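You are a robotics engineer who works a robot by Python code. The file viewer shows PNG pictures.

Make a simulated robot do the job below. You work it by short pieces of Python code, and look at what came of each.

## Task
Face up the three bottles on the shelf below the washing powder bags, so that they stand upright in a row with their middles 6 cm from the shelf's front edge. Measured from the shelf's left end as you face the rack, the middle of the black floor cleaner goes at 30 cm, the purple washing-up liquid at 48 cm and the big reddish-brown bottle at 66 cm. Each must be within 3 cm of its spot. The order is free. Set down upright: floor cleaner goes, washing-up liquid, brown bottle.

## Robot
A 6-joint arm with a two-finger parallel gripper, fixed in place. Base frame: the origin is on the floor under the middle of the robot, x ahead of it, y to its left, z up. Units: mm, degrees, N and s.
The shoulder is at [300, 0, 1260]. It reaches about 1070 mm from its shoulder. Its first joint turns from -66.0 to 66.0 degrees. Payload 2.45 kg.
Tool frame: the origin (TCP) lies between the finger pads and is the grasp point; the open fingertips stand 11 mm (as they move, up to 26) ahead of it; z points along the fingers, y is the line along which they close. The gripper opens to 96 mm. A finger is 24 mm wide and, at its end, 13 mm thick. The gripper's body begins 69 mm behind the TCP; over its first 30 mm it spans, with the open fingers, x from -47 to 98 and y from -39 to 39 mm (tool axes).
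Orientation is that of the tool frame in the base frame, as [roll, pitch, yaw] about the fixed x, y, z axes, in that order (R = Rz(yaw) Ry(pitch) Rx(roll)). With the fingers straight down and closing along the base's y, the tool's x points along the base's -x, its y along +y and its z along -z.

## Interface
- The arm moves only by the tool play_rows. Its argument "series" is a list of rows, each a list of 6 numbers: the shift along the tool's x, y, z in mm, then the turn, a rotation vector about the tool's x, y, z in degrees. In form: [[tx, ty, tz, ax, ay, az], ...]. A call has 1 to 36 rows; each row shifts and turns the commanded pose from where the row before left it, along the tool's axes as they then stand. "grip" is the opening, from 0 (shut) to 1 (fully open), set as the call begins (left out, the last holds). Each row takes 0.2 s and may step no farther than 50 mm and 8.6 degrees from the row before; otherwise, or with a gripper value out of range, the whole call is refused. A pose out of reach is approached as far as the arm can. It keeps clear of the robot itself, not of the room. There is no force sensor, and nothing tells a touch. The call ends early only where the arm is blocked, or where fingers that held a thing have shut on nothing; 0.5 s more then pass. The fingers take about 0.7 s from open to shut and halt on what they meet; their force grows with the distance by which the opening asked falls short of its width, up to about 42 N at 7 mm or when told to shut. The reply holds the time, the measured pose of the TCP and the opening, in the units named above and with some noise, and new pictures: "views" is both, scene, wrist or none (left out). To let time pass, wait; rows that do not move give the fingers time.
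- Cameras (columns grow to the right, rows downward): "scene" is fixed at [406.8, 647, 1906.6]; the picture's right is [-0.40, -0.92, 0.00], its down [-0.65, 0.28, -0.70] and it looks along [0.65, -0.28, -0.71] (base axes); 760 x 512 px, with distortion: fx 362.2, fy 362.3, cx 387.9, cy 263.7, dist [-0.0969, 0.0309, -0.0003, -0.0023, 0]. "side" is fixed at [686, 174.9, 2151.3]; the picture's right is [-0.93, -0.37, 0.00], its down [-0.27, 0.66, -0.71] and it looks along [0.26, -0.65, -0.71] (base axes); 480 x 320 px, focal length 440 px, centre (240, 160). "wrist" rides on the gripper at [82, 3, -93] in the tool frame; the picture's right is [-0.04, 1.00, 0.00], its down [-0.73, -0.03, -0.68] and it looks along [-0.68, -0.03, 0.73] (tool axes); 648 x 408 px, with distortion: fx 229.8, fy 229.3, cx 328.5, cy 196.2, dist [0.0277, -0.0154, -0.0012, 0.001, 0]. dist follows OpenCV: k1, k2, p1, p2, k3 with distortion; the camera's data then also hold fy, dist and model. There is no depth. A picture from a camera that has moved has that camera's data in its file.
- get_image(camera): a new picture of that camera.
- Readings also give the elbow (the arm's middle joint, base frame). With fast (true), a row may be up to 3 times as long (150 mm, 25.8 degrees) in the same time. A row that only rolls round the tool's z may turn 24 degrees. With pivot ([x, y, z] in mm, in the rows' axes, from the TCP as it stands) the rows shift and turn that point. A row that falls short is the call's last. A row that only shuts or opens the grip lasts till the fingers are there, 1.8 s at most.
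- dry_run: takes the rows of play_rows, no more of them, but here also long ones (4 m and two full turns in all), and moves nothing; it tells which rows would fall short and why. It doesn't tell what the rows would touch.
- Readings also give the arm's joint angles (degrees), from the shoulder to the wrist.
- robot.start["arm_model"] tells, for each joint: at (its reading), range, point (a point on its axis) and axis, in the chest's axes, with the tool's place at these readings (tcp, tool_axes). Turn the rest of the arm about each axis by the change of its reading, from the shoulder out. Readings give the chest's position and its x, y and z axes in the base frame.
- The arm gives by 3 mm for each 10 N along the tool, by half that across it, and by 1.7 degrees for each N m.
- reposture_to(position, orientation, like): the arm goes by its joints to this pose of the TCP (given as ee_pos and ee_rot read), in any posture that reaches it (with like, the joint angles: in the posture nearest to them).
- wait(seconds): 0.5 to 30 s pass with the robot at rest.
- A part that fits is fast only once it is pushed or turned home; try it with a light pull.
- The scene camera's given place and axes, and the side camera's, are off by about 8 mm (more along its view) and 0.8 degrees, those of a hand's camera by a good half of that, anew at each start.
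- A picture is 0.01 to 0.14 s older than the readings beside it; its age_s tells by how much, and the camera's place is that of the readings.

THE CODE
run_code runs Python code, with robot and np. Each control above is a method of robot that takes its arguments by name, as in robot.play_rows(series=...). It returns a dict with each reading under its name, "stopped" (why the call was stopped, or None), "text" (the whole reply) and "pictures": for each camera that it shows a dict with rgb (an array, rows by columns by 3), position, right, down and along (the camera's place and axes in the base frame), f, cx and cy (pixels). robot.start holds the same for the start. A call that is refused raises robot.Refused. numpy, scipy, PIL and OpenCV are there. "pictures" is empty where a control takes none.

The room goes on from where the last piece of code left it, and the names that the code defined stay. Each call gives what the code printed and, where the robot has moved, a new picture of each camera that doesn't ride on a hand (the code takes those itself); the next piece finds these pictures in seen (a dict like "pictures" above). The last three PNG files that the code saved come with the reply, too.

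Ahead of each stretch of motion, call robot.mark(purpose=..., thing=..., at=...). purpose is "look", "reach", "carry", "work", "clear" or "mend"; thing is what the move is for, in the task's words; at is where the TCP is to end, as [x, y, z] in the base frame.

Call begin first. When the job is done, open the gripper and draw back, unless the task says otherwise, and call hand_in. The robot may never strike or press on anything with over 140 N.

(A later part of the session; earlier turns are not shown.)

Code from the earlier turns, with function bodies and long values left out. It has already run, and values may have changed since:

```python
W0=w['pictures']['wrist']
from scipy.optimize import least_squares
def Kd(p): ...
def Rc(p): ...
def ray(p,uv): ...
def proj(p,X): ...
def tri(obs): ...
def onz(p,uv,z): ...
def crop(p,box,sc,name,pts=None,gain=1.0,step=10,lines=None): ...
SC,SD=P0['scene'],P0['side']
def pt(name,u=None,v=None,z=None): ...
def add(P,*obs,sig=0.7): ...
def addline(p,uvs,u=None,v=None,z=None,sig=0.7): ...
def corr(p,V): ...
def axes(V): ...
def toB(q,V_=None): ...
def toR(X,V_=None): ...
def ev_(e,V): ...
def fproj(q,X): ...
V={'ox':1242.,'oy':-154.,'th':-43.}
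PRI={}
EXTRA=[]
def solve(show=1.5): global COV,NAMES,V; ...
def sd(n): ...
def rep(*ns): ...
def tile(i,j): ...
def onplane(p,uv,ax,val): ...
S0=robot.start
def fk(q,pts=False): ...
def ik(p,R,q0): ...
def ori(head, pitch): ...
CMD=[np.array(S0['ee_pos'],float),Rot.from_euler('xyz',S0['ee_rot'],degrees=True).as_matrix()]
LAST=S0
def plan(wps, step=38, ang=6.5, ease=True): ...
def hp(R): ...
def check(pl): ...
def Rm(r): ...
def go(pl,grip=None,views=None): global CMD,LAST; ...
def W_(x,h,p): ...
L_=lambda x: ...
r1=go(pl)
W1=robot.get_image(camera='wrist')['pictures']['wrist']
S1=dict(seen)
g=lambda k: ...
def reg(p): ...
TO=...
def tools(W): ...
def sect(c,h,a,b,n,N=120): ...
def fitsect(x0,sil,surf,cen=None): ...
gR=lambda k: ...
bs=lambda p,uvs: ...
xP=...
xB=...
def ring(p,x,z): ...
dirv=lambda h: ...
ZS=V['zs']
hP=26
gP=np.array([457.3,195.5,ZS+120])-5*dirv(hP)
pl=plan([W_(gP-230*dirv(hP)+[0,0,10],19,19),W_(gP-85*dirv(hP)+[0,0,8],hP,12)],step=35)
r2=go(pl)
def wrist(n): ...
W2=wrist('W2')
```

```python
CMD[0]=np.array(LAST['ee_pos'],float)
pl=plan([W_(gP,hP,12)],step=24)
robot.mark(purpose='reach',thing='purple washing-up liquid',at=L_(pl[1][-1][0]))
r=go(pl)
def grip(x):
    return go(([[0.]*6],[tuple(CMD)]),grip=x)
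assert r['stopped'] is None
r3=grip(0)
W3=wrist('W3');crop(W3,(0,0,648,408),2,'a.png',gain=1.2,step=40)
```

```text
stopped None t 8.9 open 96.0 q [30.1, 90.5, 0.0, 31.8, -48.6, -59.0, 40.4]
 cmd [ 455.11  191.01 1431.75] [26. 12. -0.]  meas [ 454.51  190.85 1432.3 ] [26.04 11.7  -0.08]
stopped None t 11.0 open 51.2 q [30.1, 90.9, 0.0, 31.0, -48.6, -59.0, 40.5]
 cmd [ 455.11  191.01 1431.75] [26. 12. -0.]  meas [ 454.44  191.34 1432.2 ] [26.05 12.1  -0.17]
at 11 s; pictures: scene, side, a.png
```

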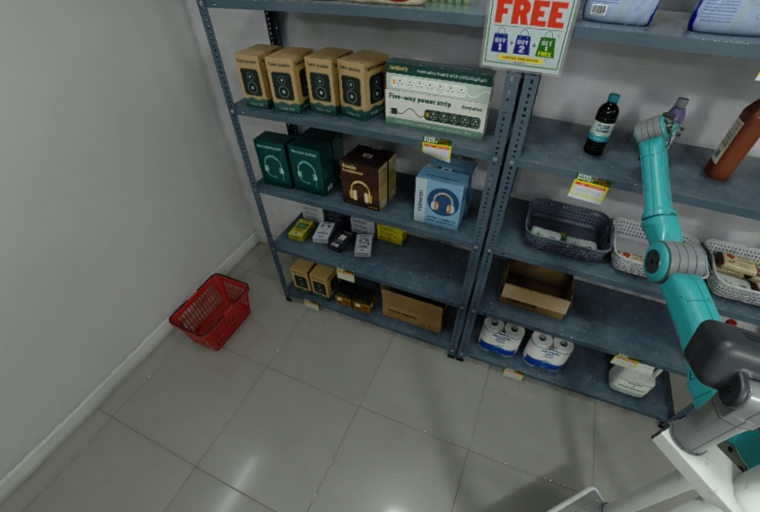

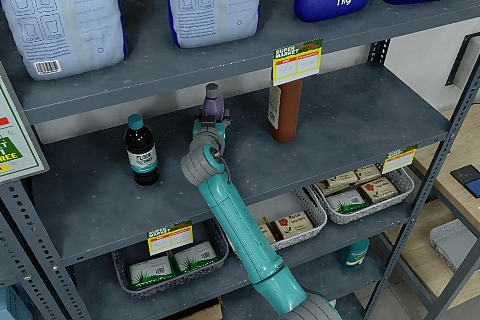

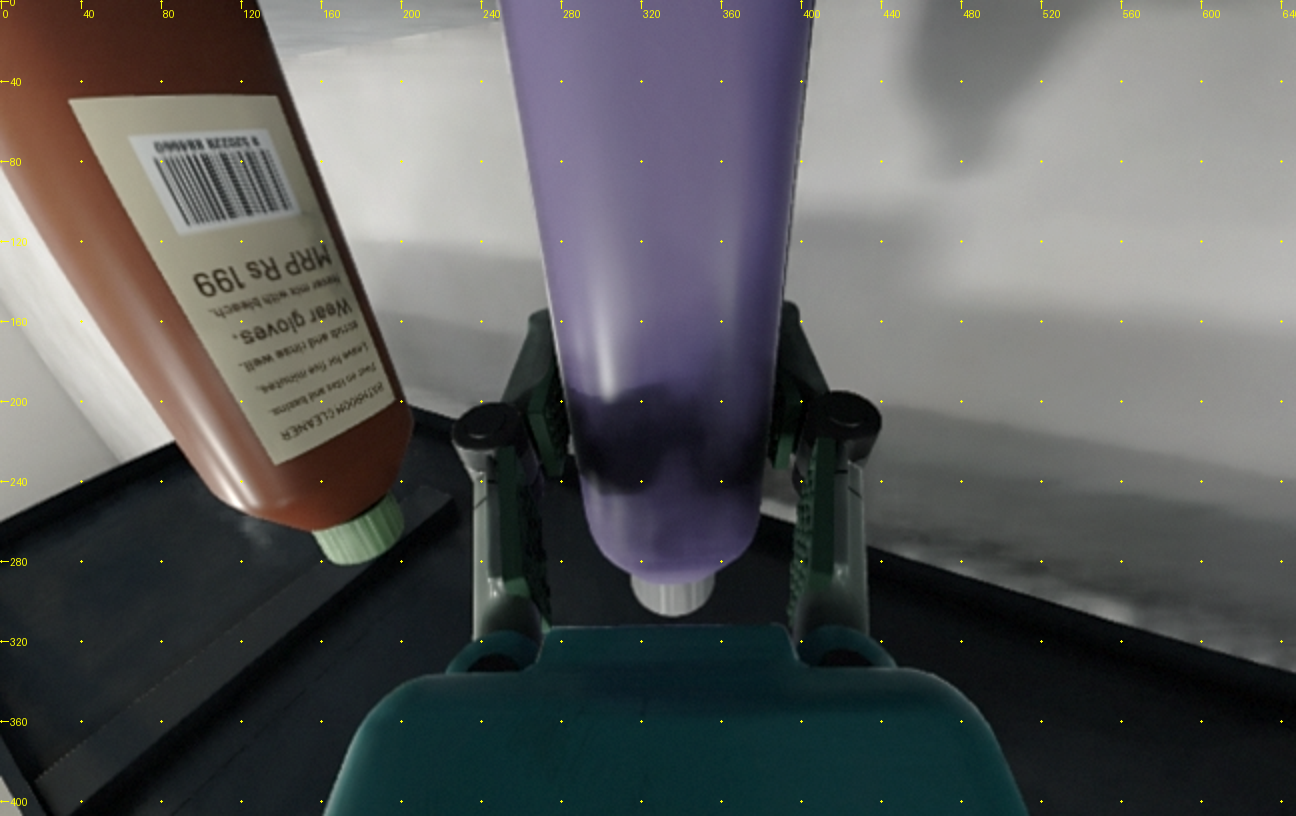

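```python
U0=-19.
tP=np.array([U0+480,60,gP[2]])-5*dirv(0)
pl=plan([W_(gP+[-1,-7,14],hP,12),W_((gP+tP)/2+[0,0,20],13,12),W_(tP+[0,2,12],0,12)],step=22,ang=4.5)
def addslow(pl,dz,n):
    rows,poses=list(pl[0]),list(pl[1]);p,R=poses[-1]
    for i in range(n):
        d=np.array([0,0,dz/n]);rows.append([float(a) for a in np.r_[R.T@d,0,0,0]]);p=p+d;poses.append((p,R))
    return rows,poses
pl=addslow(plan([W_(gP+[-1,-7,14],hP,12),W_((gP+tP)/2+[0,0,20],13,12),W_(tP+[0,0,12],0,12)],step=22,ang=4.5),-12,3)
check(pl)
assert 'every row' in robot.dry_run(series=pl[0])['text']
robot.mark(purpose='carry',thing='purple washing-up liquid',at=L_(pl[1][-1][0]))
r4=go(pl)
W4=wrist('W4');crop(W4,(0,0,648,408),2,'a.png',gain=1.2,step=40)
```

```text
[ 454.  187. 1442.] [26. 12. -0.] [ 30.  91.   0.  31. -49. -59.  40.] 0.0
[ 454.  177. 1448.] [25. 12. -0.] [ 30.  89.   0.  37. -46. -61.  37.] 0.0
[ 455.  158. 1450.] [21. 12. -0.] [ 30.  84.   0.  50. -40. -65.  28.] 0.0
[ 457.  137. 1452.] [16. 12. -0.] [ 31.  80.   0.  61. -32. -67.  20.] 0.0
[ 458.  117. 1452.] [12. 12. -0.] [ 32.  77.   0.  69. -25. -70.  14.] 0.0
[ 459.   97. 1451.] [ 8. 12. -0.] [ 33.  74.   0.  75. -20. -73.  10.] 0.0
[ 460.   77. 1448.] [ 4. 12. -0.] [ 34.  72.   0.  81. -15. -76.   7.] 0.0
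[ 461.   62. 1445.] [ 1. 12. -0.] [ 35.  70.   0.  85. -11. -78.   5.] 0.0
[ 461.   55. 1444.] [-0. 12. -0.] [ 35.  70.   0.  87. -10. -79.   4.] 0.0
[ 461.   55. 1440.] [-0. 12. -0.] [ 35.  69.   0.  87. -10. -79.   4.] 0.0
[ 461.   55. 1436.] [-0. 12. -0.] [ 35.  69.   0.  87. -10. -78.   4.] 0.0
[ 461.   55. 1432.] [-0. 12. -0.] [ 35.  68.   0.  88. -10. -78.   4.] 0.0
every row is in reach
stopped None t 13.8 open 51.2 q [35.5, 68.4, 0.0, 88.1, -9.6, -78.4, 4.2]
 cmd [ 461.     55.   1431.75] [-0. 12. -0.]  meas [ 462.01   55.29 1433.2 ] [ 0.1  11.7   0.26]
at 14 s; pictures: scene, side, a.png
```

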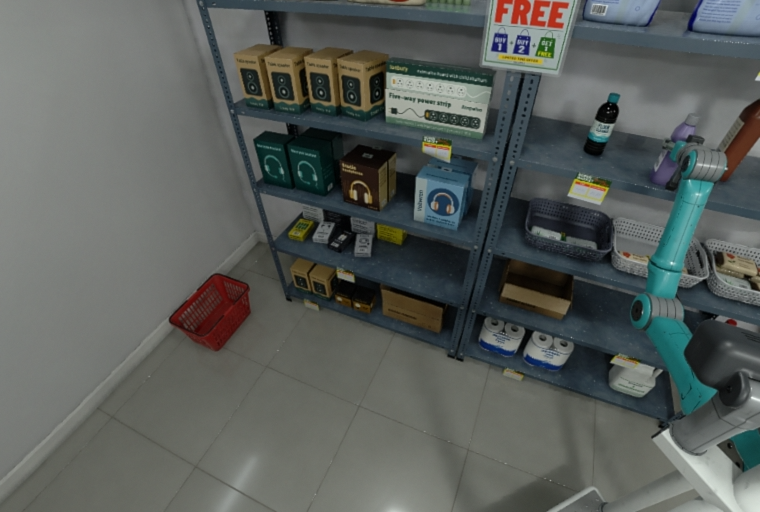

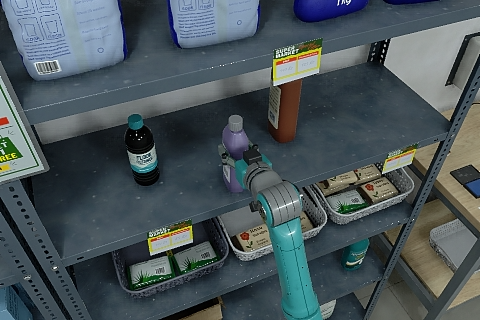

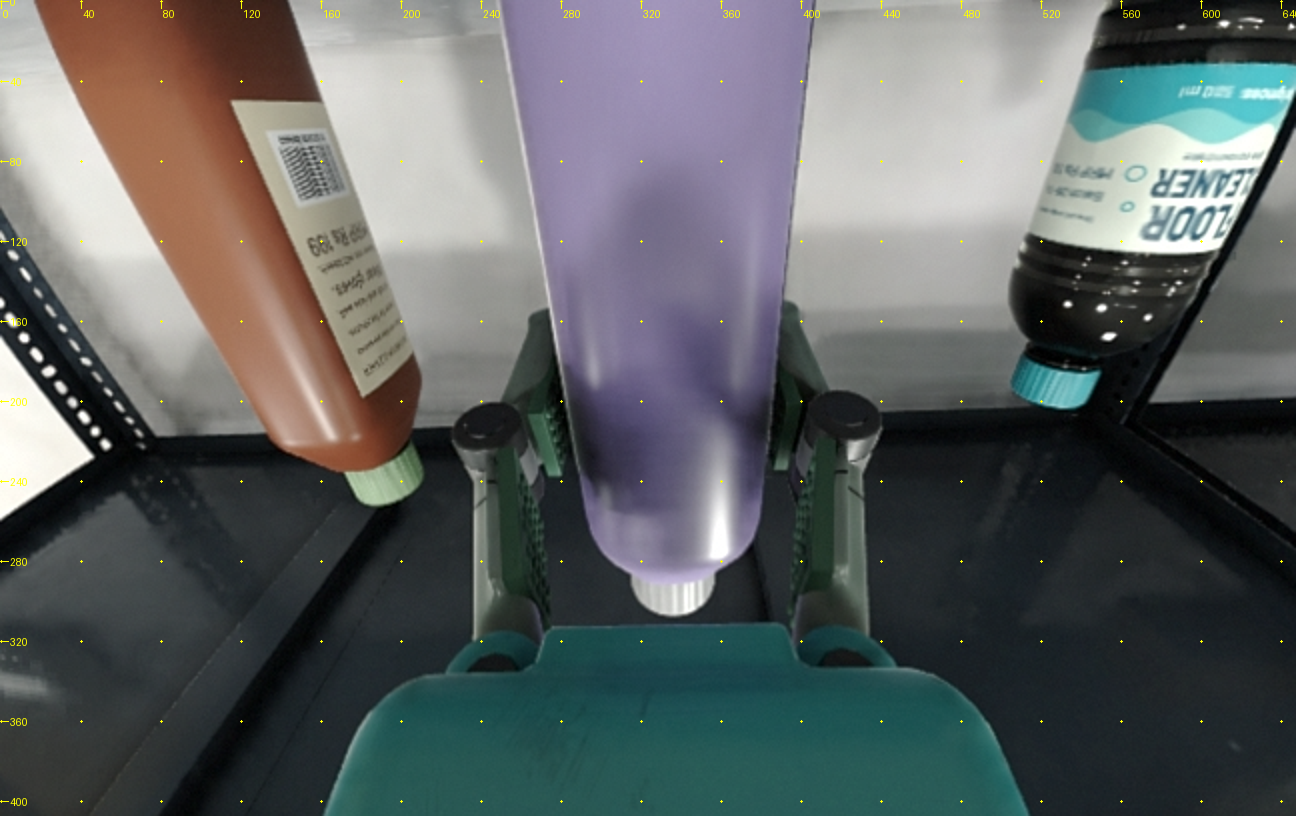

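```python
hK=-8;gK=np.array([256.6,167,ZS+105])-1*dirv(hK)
back=np.array([457,-22,tP[2]+2])
pl=plan([W_([461,5,tP[2]+1],0,12),W_([440,-28,tP[2]+2],-1,12.5),W_([340,-22,tP[2]+2],-5,14.5),W_(gK-135*dirv(hK)+[4,0,13],hK,16),W_(gK-80*dirv(hK)+[0,0,8],hK,16)],step=32)
check(pl)
assert 'every row' in robot.dry_run(series=pl[0])['text']
k=3
robot.mark(purpose='clear',thing='purple washing-up liquid',at=L_(pl[1][k-1][0]))
r=grip(1);assert r['opening']>90
r=go((pl[0][:k],pl[1][:k]));assert r['stopped'] is None
robot.mark(purpose='reach',thing='black floor cleaner',at=L_(pl[1][-1][0]))
r5=go((pl[0][k:],pl[1][k:]))
W5=wrist('W5');cK=[*gR('capK')[:2],0,32,32,2]
crop(W5,(0,0,648,408),2,'a.png',gain=1.2,step=40,lines=[ring(W5,cK,ZS+z) for z in(60,105)],pts=proj(corr(W5,V),[g('capK'),r5['ee_pos']]))
```

```text
[ 464.   40. 1432.] [-0. 12. -0.] [ 35.  67.   0.  91. -10. -80.   4.] 0.0
[ 464.   13. 1433.] [-0. 12. -0.] [ 35.  66.   0.  96. -10. -84.   3.] 0.0
[ 450.  -15. 1433.] [-0. 12.  0.] [ 33.  65.   0. 100. -11. -88.   3.] 0.0
[ 429.  -35. 1434.] [-1. 13. -0.] [ 31.  65.   0. 103. -12. -90.   3.] 0.0
[ 396.  -39. 1434.] [-3. 13. -0.] [ 28.  65.   0. 102. -14. -91.   3.] 0.0
[ 360.  -32. 1434.] [-4. 14. -0.] [ 25.  66.   0.  99. -15. -89.   4.] 0.0
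[ 334.  -17. 1434.] [-5. 15. -0.] [ 24.  67.   0.  94. -15. -87.   5.] 0.0
[ 310.    4. 1432.] [-7. 15. -0.] [ 23.  69.   0.  89. -15. -84.   6.] 0.0
[ 286.   26. 1430.] [-8. 16. -0.] [ 22.  71.   0.  83. -15. -81.   7.] 0.0
[ 270.   50. 1428.] [-8. 16. -0.] [ 22.  73.   0.  76. -15. -76.   8.] 0.0
[ 268.   75. 1426.] [-8. 16. -0.] [ 22.  75.   0.  70. -15. -73.   9.] 0.0
[ 268.   87. 1425.] [-8. 16. -0.] [ 23.  76.   0.  68. -15. -71.   9.] 0.0
every row is in reach
stopped None t 14.7 open 95.8 q [35.5, 68.4, 0.0, 87.9, -9.6, -78.6, 4.0]
 cmd [ 461.     55.   1431.75] [-0. 12. -0.]  meas [ 462.57   55.15 1431.6 ] [ 0.12 12.    0.06]
stopped None t 15.9 open 95.8 q [33.3, 65.3, 0.0, 100.6, -11.0, -88.4, 2.6]
 cmd [ 450.04  -15.09 1433.45] [-0.44 12.22  0.  ]  meas [ 450.16  -14.78 1433.7 ] [-0.46 12.3  -0.15]
stopped None t 18.2 open 95.8 q [22.7, 76.1, 0.0, 68.3, -14.6, -71.4, 8.8]
 cmd [ 267.87   86.79 1424.75] [-8. 16. -0.]  meas [ 268.42   84.38 1427.6 ] [-7.67 16.1  -0.03]
at 18 s; pictures: scene, side, a.png
```

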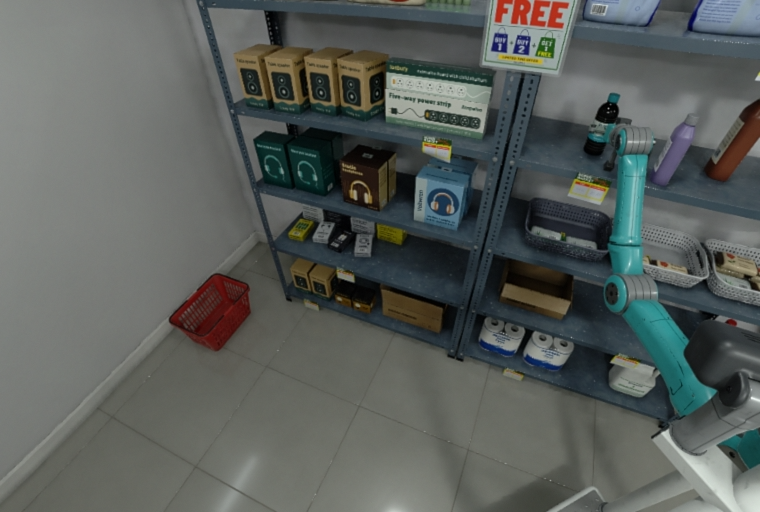

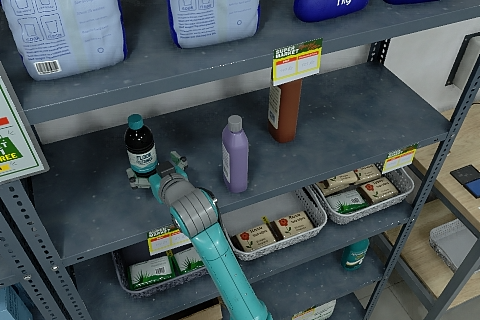

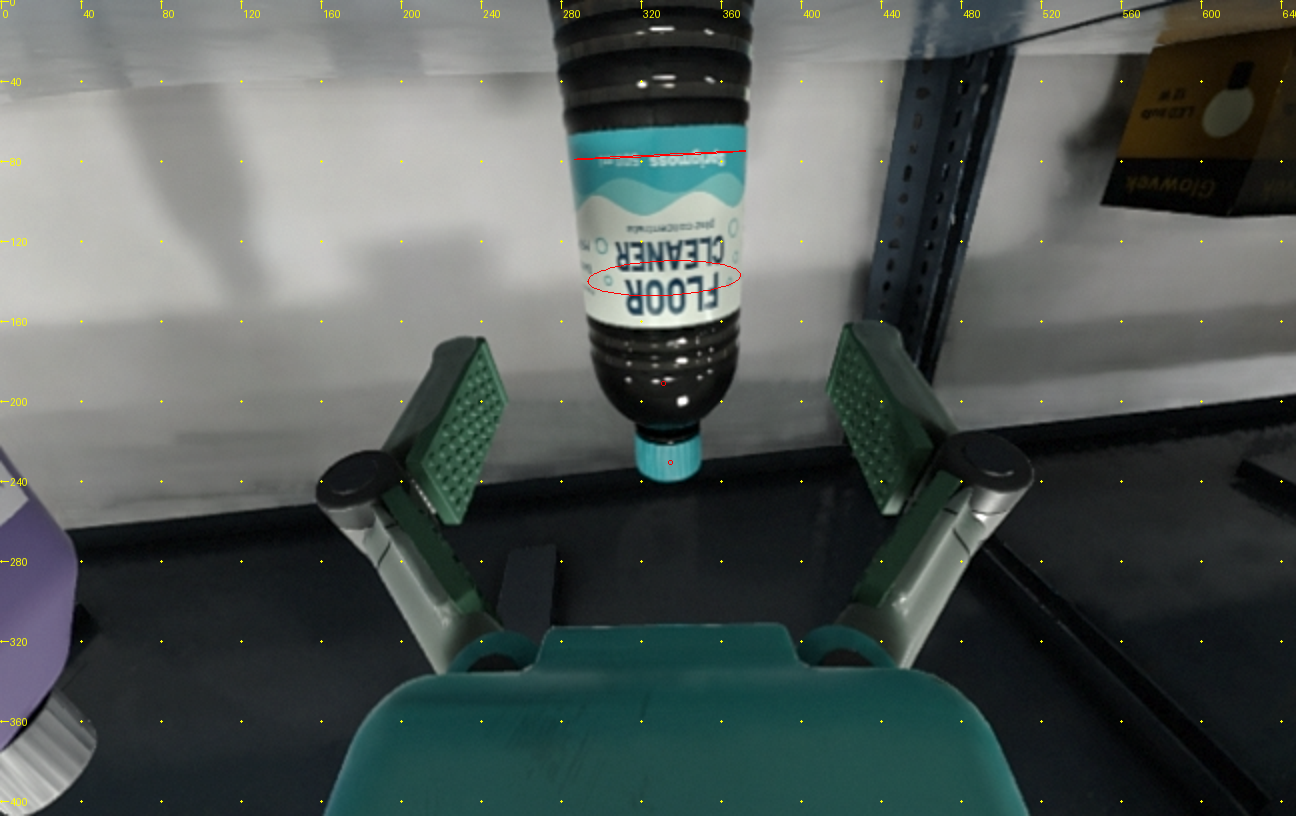

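```python
CMD[0]=np.array(LAST['ee_pos'],float)
gK=np.array([257.5,166,ZS+105])
pl=plan([W_(gK,hK,16)],step=24)
robot.mark(purpose='reach',thing='black floor cleaner',at=L_(pl[1][-1][0]))
r=go(pl);assert r['stopped'] is None
r6=grip(0)
W6=wrist('W6');crop(W6,(0,0,648,408),2,'a.png',gain=1.2,step=40,lines=[ring(W6,cK,ZS+z) for z in(60,105)])
```

```text
stopped None t 19.8 open 95.8 q [24.2, 86.5, 0.0, 40.7, -15.3, -54.5, 12.7]
 cmd [ 257.5   166.   1416.75] [-8. 16. -0.]  meas [ 257.28  167.68 1417.  ] [-7.88 15.9   0.05]
stopped None t 21.3 open 65.2 q [24.3, 86.4, 0.0, 40.8, -15.2, -54.5, 12.7]
 cmd [ 257.5   166.   1416.75] [-8. 16. -0.]  meas [ 257.57  167.68 1415.  ] [-7.79 15.9   0.14]
at 21 s; pictures: scene, side, a.png
```

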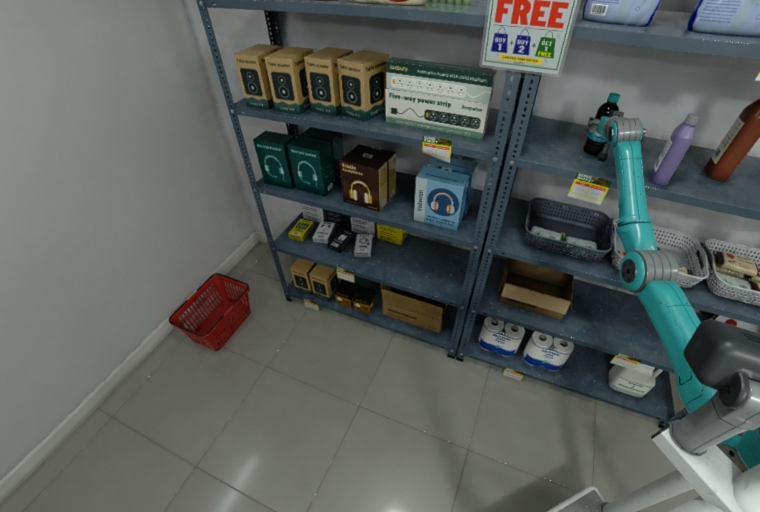

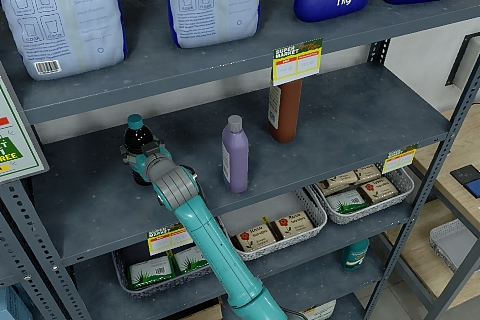

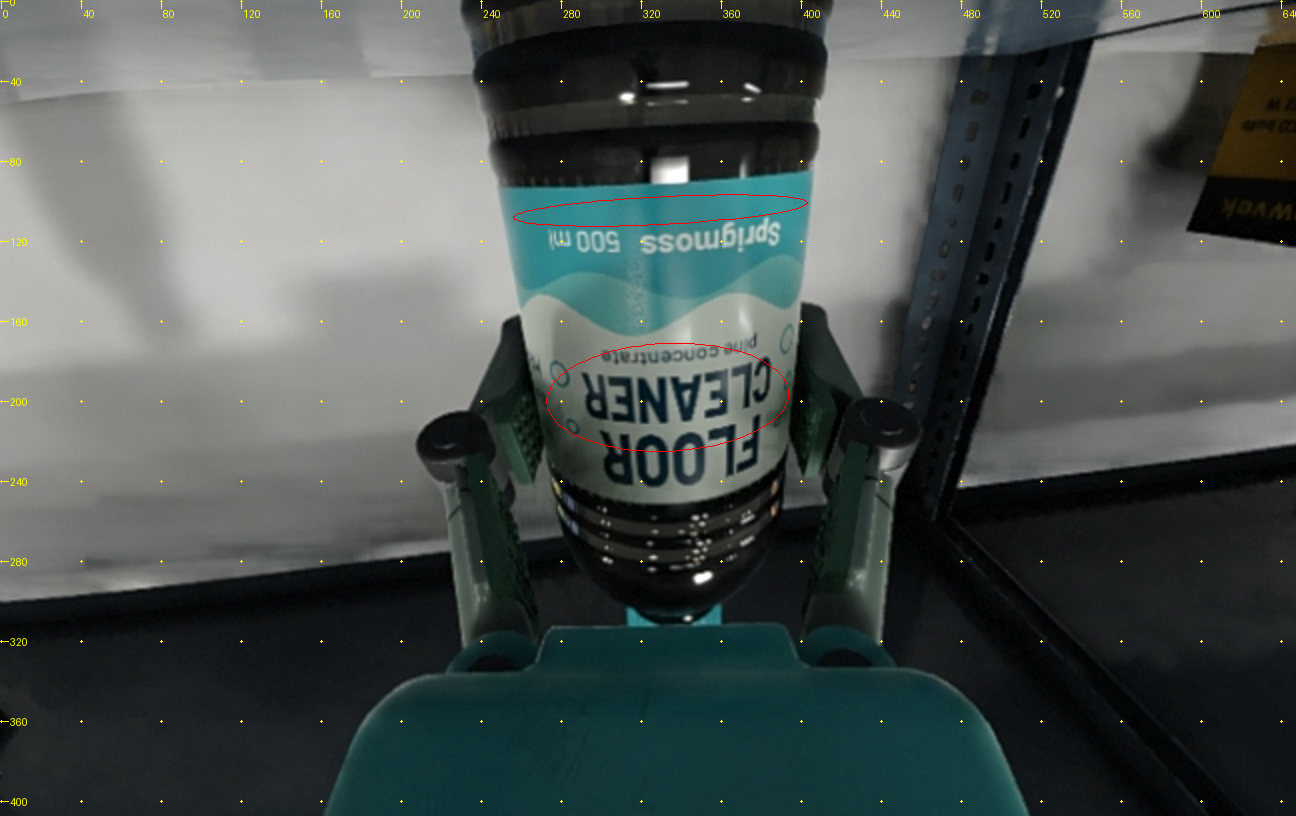

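```python
tK=np.array([U0+300,60,gK[2]])
pl=addslow(plan([W_(gK+[1,-6,14],hK,16),W_((gK+tK)/2+[0,0,19],-4,16),W_(tK+[0,0,12],0,16)],step=22,ang=4.5),-12.3,3)
assert 'every row' in robot.dry_run(series=pl[0])['text']
robot.mark(purpose='carry',thing='black floor cleaner',at=L_(pl[1][-1][0]))
r7=go(pl)
W7=wrist('W7');crop(W7,(0,0,648,408),2,'a.png',gain=1.2,step=40)
# brown bottle from the wrist pictures taken on the way
T=lambda ob:(lambda X:(toR(X[0]),X[1]))(tri([(corr(p,V),uv) for p,uv in ob]))
c1=T([(W1,(191.5,123.8)),(W2,(135.3,41.3)),(W3,(34,49)),(W4,(114.8,49.5))]);c2=T([(W2,(194.5,42.5)),(W3,(138.5,47.7)),(W4,(160,50.5))])
c3=T([(W1,(205,193.5)),(W2,(189.5,180)),(W3,(137.7,231.5)),(W4,(180,197.5))]);c4=T([(W3,(196.3,199)),(W4,(205.5,178))])
print(c1,c2,c3,c4,T([(W3,(183,265)),(W4,(194,240.5))]),sep='\n')
xB=fitsect(xB,[(W1,(166.7,140)),(W1,(214.7,140)),(SD,(268.3,105)),(SD,(298,105)),(W2,(91,40)),(W2,(195.5,40)),(W3,(26,125)),(W3,(141,40)),(W4,(55,75)),(W4,(158,40))],[(c[0],-.5) for c in(c1,c2,c3,c4)]+bs(SD,[(270,134),(275,140),(282,142.7),(290,141.3),(294,138)]))
```

```text
stopped None t 23.6 open 65.2 q [20.7, 73.3, 0.0, 73.5, -24.3, -75.3, 13.7]
 cmd [ 281.     60.   1416.45] [ 0. 16. -0.]  meas [ 281.49   61.82 1414.9 ] [ 0.11 16.    0.11]
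(array([ 627.2 ,  155.11, 1359.41]), [array([-0.6,  0.1]), array([-1. , -1.5]), array([1.3, 1.3]), array([1.7, 0.2])])
(array([ 631.74,  216.72, 1359.06]), [array([-0.7, -0.8]), array([0.8, 0.7]), array([0.3, 0.3])])
(array([ 627.73,  155.69, 1494.59]), [array([-1.1, -0.1]), array([-0. , -0.6]), array([0.6, 0.3]), array([1.8, 0.2])])
(array([ 633.09,  216.  , 1498.59]), [array([0.8, 1.8]), array([-1. , -1.4])])
(array([ 662.38,  187.32, 1582.69]), [array([0.1, 0.2]), array([-0.2, -0.2])])
[655.95 183.28  -1.95  42.49  31.18   3.17] [ 0.1  1.   1.7 -0.7  0.1  0.1  0.2  0.4  0.1 -0.3  0.5 -1.4 -0.1 -2.4 -0.2 -0.3 -1.1  0.5  0.6 -0.5]
at 24 s; pictures: scene, side, a.png
```

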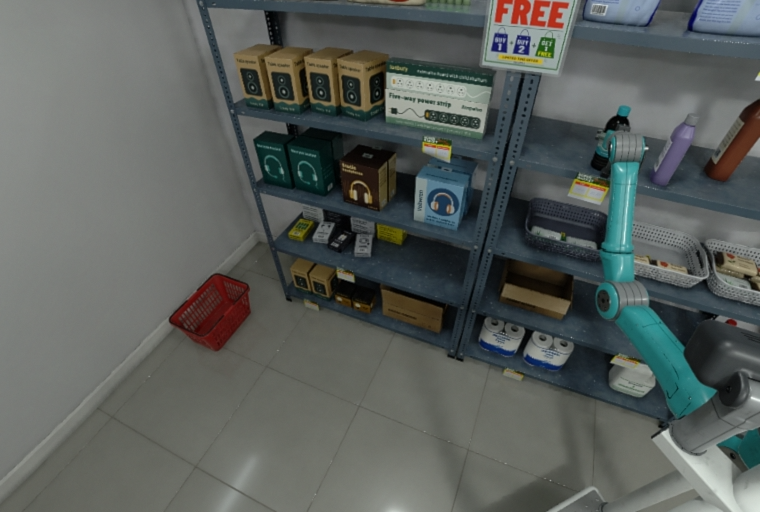

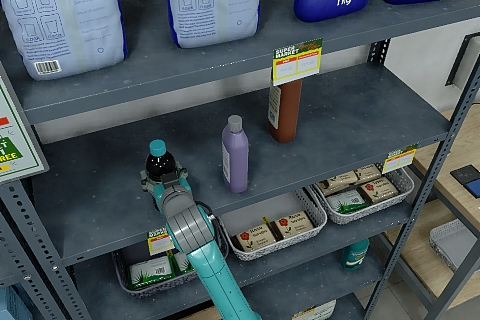

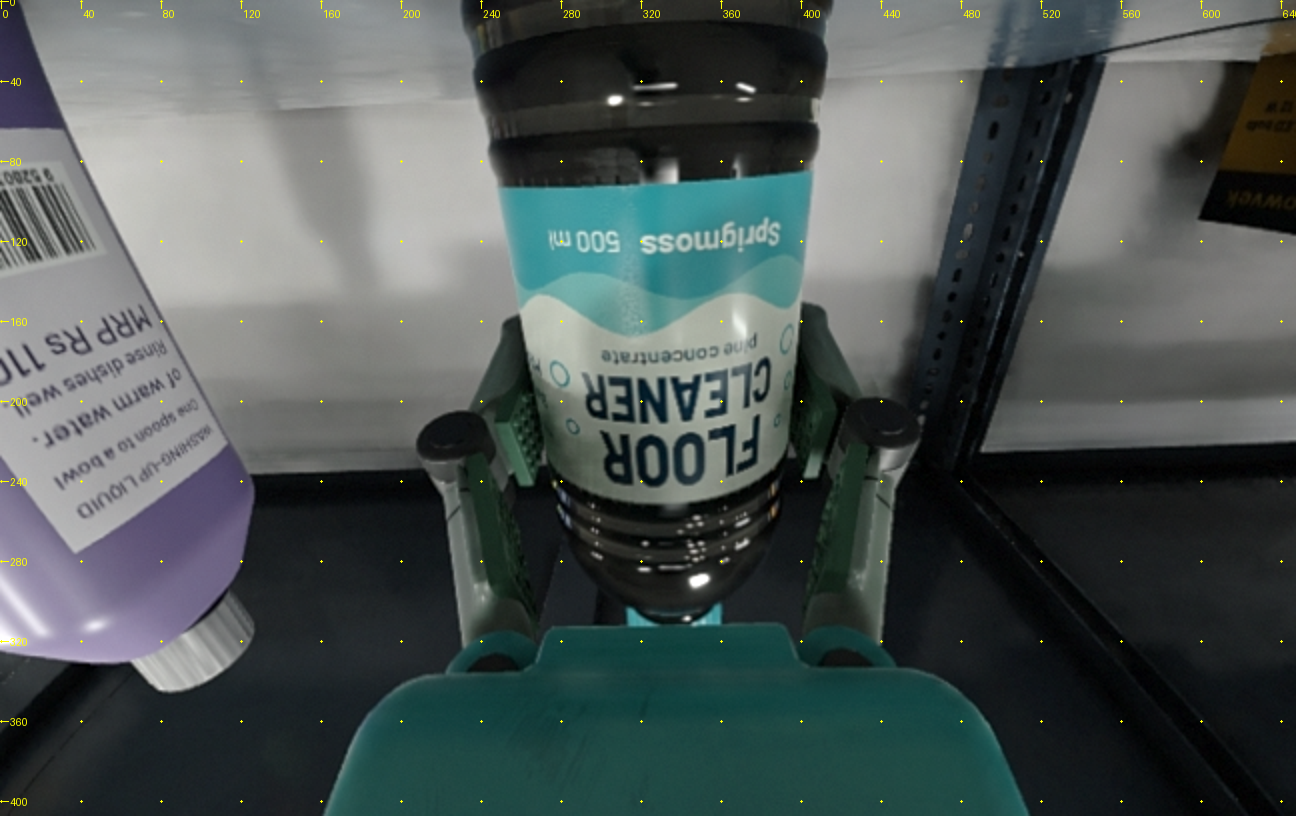

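```python
hB=4;gB=np.array([659.5,184,ZS+142])
pl=plan([W_([280,25,tK[2]+1],0,16),W_([282,-10,tK[2]+4],0,15.5),W_([320,-42,tK[2]+12],0,14.5),W_([460,-50,ZS+135],1,11),W_([590,-32,ZS+145],3,9),W_(gB-155*dirv(hB)+[-4,0,4],hB,8),W_(gB-88*dirv(hB)+[0,0,3],hB,8)],step=35)
check(pl)
```

```text
[ 280.   45. 1417.] [ 0. 16. -0.] [ 20.  72.   0.  77. -25. -77.  13.] 0.0
[ 279.   16. 1418.] [ 0. 16. -0.] [ 19.  70.   0.  82. -25. -81.  12.] 0.0
[ 286.  -14. 1421.] [ 0. 15. -0.] [ 18.  68.   0.  89. -26. -85.  10.] 0.0
[ 312.  -36. 1427.] [-0. 15. -0.] [ 19.  67.   0.  95. -25. -88.   8.] 0.0
[ 337.  -51. 1432.] [ 0. 14. -0.] [ 21.  66.   0.  99. -23. -90.   6.] 0.0
[ 369.  -56. 1437.] [ 0. 13. -0.] [ 24.  65.   0. 102. -21. -92.   5.] 0.0
[ 404.  -55. 1441.] [ 0. 12. -0.] [ 27.  65.   0. 104. -18. -92.   3.] 0.0
[ 440.  -51. 1445.] [ 1. 11. -0.] [ 31.  65.   0. 105. -15. -92.   3.] 0.0
[ 473.  -50. 1448.] [ 1. 11.  0.] [ 34.  64.   0. 106. -12. -92.   2.] 0.0
[ 509.  -51. 1451.] [ 2. 10.  0.] [ 38.  64.   0. 107.  -9. -92.   1.] 0.0
[ 545.  -50. 1454.] [ 2. 10. -0.] [ 42.  64.   0. 108.  -5. -92.   1.] 0.0
[ 576.  -42. 1456.] [ 3.  9. -0.] [ 45.  65.   0. 107.  -3. -91.   0.] 0.0
[ 599.  -23. 1457.] [ 3.  9. -0.] [ 47.  65.   0. 103.  -1. -87.   0.] 0.0
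[ 622.    3. 1458.] [ 4.  8. -0.] [ 49.  66.   0.  99.   0. -83.  -0.] 0.0
[ 644.   28. 1458.] [ 4.  8. -0.] [ 51.  67.   0.  94.   2. -79.  -1.] 0.0
[ 654.   57. 1458.] [ 4.  8. -0.] [ 52.  69.   0.  88.   3. -75.  -1.] 0.0
[ 654.   83. 1457.] [ 4.  8. -0.] [ 51.  71.   0.  82.   2. -71.  -1.] 0.0
[ 653.   96. 1457.] [ 4.  8. -0.] [ 51.  72.   0.  79.   2. -69.  -1.] 0.0
every row is in reach
at 24 s; pictures: scene, side
```

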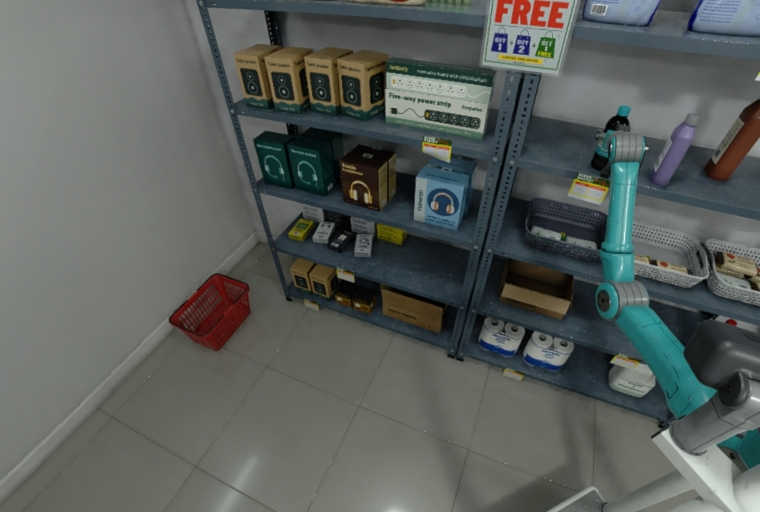

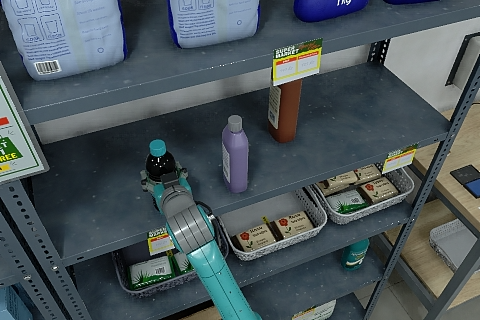

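```python
k=3
robot.mark(purpose='clear',thing='black floor cleaner',at=L_(pl[1][k-1][0]))
r=grip(1);assert r['opening']>90
r=go((pl[0][:k],pl[1][:k]));assert r['stopped'] is None
robot.mark(purpose='reach',thing='big reddish-brown bottle',at=L_(pl[1][-1][0]))
r8=go((pl[0][k:],pl[1][k:]))
W8=wrist('W8');cB=[659.5,184,4,44,33,3.2]
crop(W8,(0,0,648,408),2,'a.png',gain=1.2,step=40,lines=[ring(W8,cB,ZS+z) for z in(60,142,207)],pts=proj(corr(W8,V),[toB(c1[0]),toB(c3[0]),toB([659.5,184,1582]),r8['ee_pos']]))
```

```text
stopped None t 25.2 open 95.7 q [20.7, 73.3, 0.0, 73.4, -24.3, -75.3, 13.8]
 cmd [ 281.     60.   1416.45] [ 0. 16. -0.]  meas [ 281.41   62.03 1414.6 ] [ 0.11 16.    0.11]
stopped None t 26.3 open 95.7 q [18.4, 68.2, 0.0, 89.1, -25.6, -84.8, 10.3]
 cmd [ 285.78  -13.67 1421.48] [ 0.  15.4 -0. ]  meas [ 287.04  -11.65 1421.3 ] [-0.   15.2   0.24]
stopped None t 30.4 open 95.7 q [51.3, 72.0, 0.0, 79.4, 2.3, -69.3, -0.9]
 cmd [ 653.36   96.21 1456.75] [ 4.  8. -0.]  meas [ 653.3   97.7 1455.4] [4.12 8.   0.17]
at 30 s; pictures: scene, side, a.png
```

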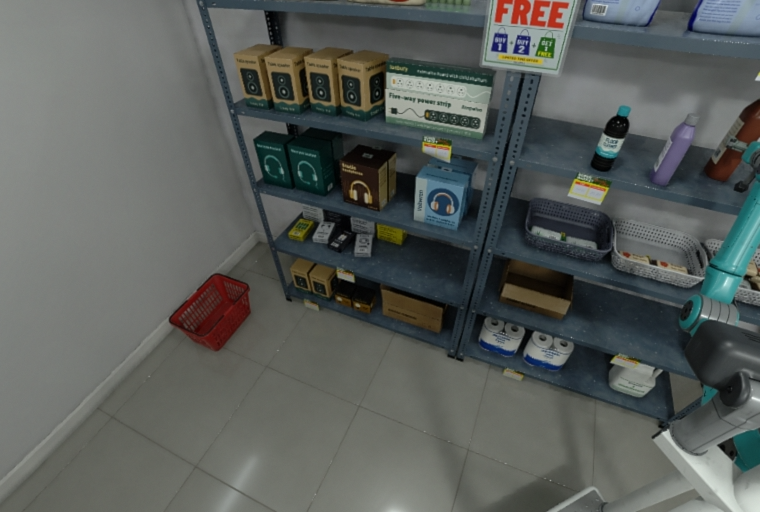

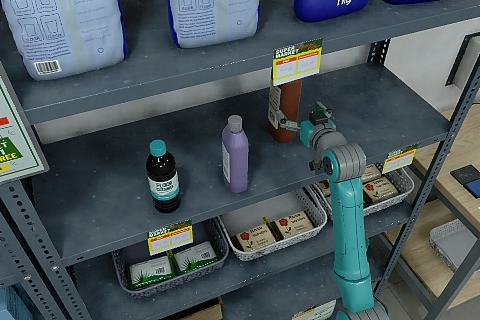

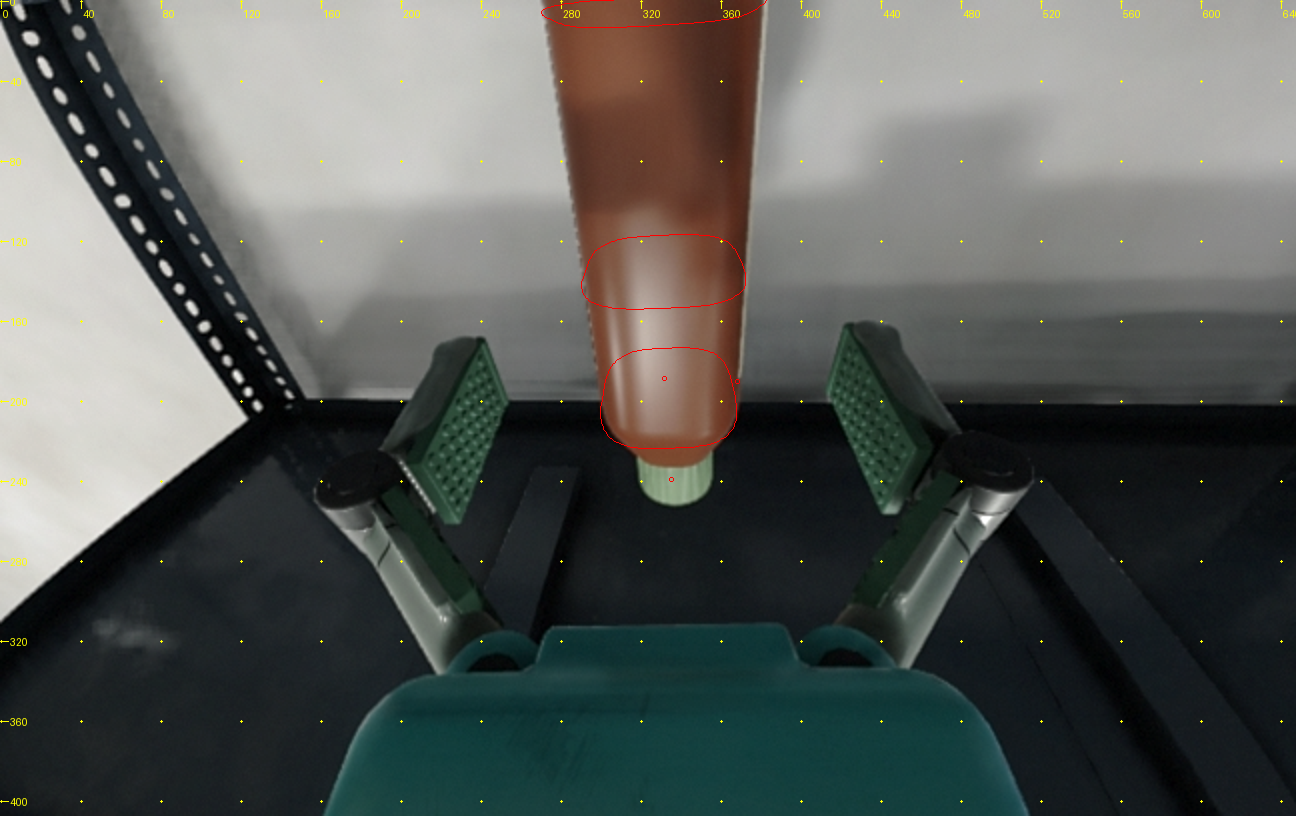

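```python
CMD[0]=np.array(LAST['ee_pos'],float)
gB=np.array([658.7,184,ZS+142])
pl=plan([W_(gB,hB,8)],step=24)
robot.mark(purpose='reach',thing='big reddish-brown bottle',at=L_(pl[1][-1][0]))
r=go(pl);assert r['stopped'] is None
r9=grip(0)
W9=wrist('W9');crop(W9,(0,0,648,408),2,'a.png',gain=1.2,step=40,lines=[ring(W9,cB,ZS+z) for z in(60,142,207)])
```

```text
stopped None t 31.9 open 95.7 q [50.9, 80.5, 0.0, 56.2, 2.2, -54.7, -1.3]
 cmd [ 658.7   184.   1453.75] [ 4.  8. -0.]  meas [ 659.49  183.18 1452.1 ] [4.01 8.2  0.2 ]
stopped None t 33.2 open 64.5 q [50.9, 80.6, 0.0, 56.1, 2.3, -54.8, -1.3]
 cmd [ 658.7   184.   1453.75] [ 4.  8. -0.]  meas [ 659.28  183.11 1452.4 ] [4.22 8.2  0.17]
at 33 s; pictures: scene, side, a.png
```

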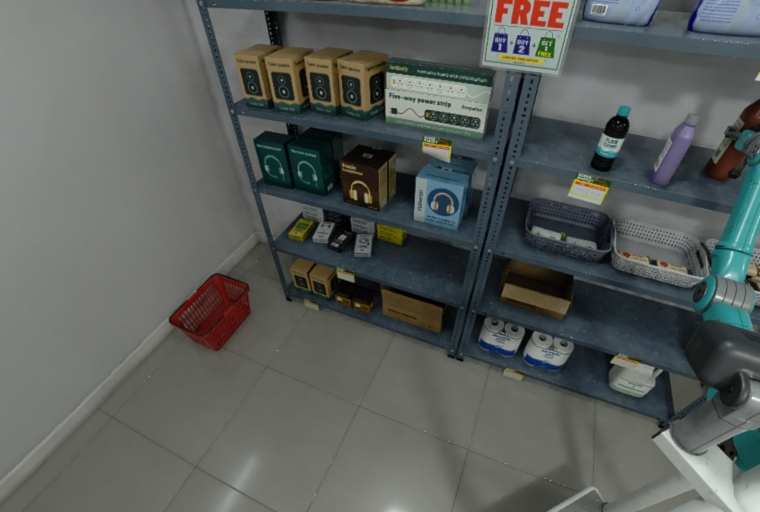

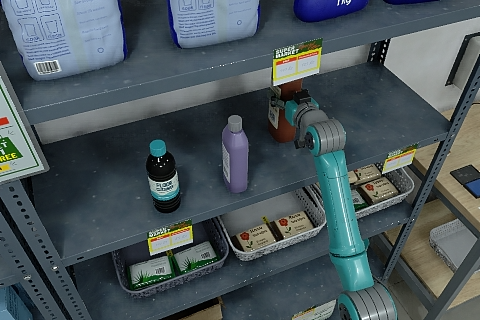

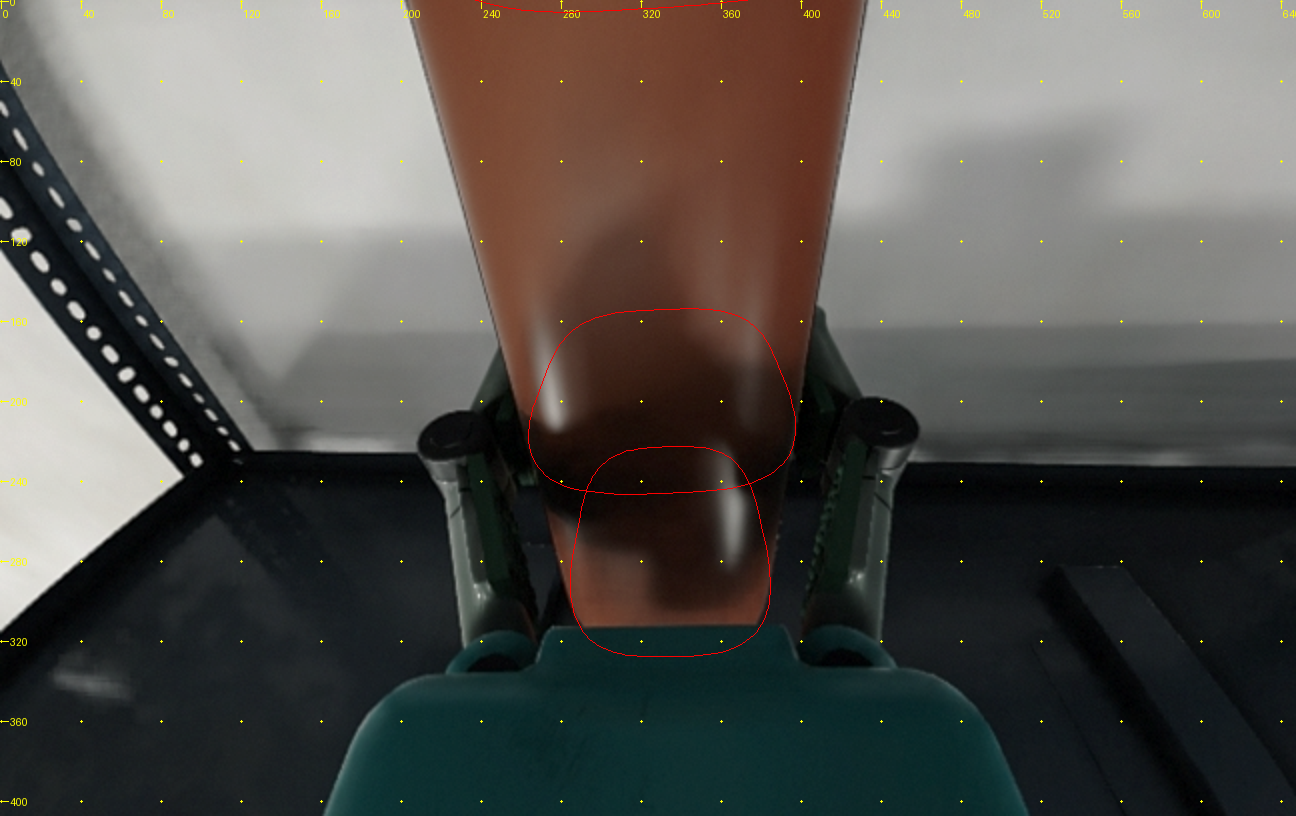

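```python
tB=np.array([U0+660,60,gB[2]])
pl=addslow(plan([W_(gB+[-1,-5,15],hB,8),W_((gB+tB)/2+[0,0,20],2,8),W_(tB+[0,0,13],0,8)],step=21,ang=4.5),-13.3,3)
assert 'every row' in robot.dry_run(series=pl[0])['text']
robot.mark(purpose='carry',thing='big reddish-brown bottle',at=L_(pl[1][-1][0]))
r10=go(pl)
W10=wrist('W10');cB2=[641,60,0,44,33,3.2]
crop(W10,(0,0,648,408),2,'a.png',gain=1.2,step=40,lines=[ring(W10,cB2,ZS+z) for z in(60,142,207)])
sd_=robot.get_image(camera='side')['pictures']['side'];sd_['kind']='side'
crop(sd_,(130,50,370,240),6,'b.png',gain=1.5,lines=[ring(sd_,c,ZS+2) for c in(cB2,[461,60,0,37,25,3.1],[281,60,0,33,33,2])])
```

```text
stopped None t 35.9 open 64.5 q [51.8, 69.0, 0.0, 88.0, 6.5, -75.1, -2.6]
 cmd [ 641.     60.   1453.45] [ 0.  8. -0.]  meas [ 640.91   60.01 1452.9 ] [ 0.53  8.1  -0.07]
at 36 s; pictures: scene, side, a.png, b.png
```

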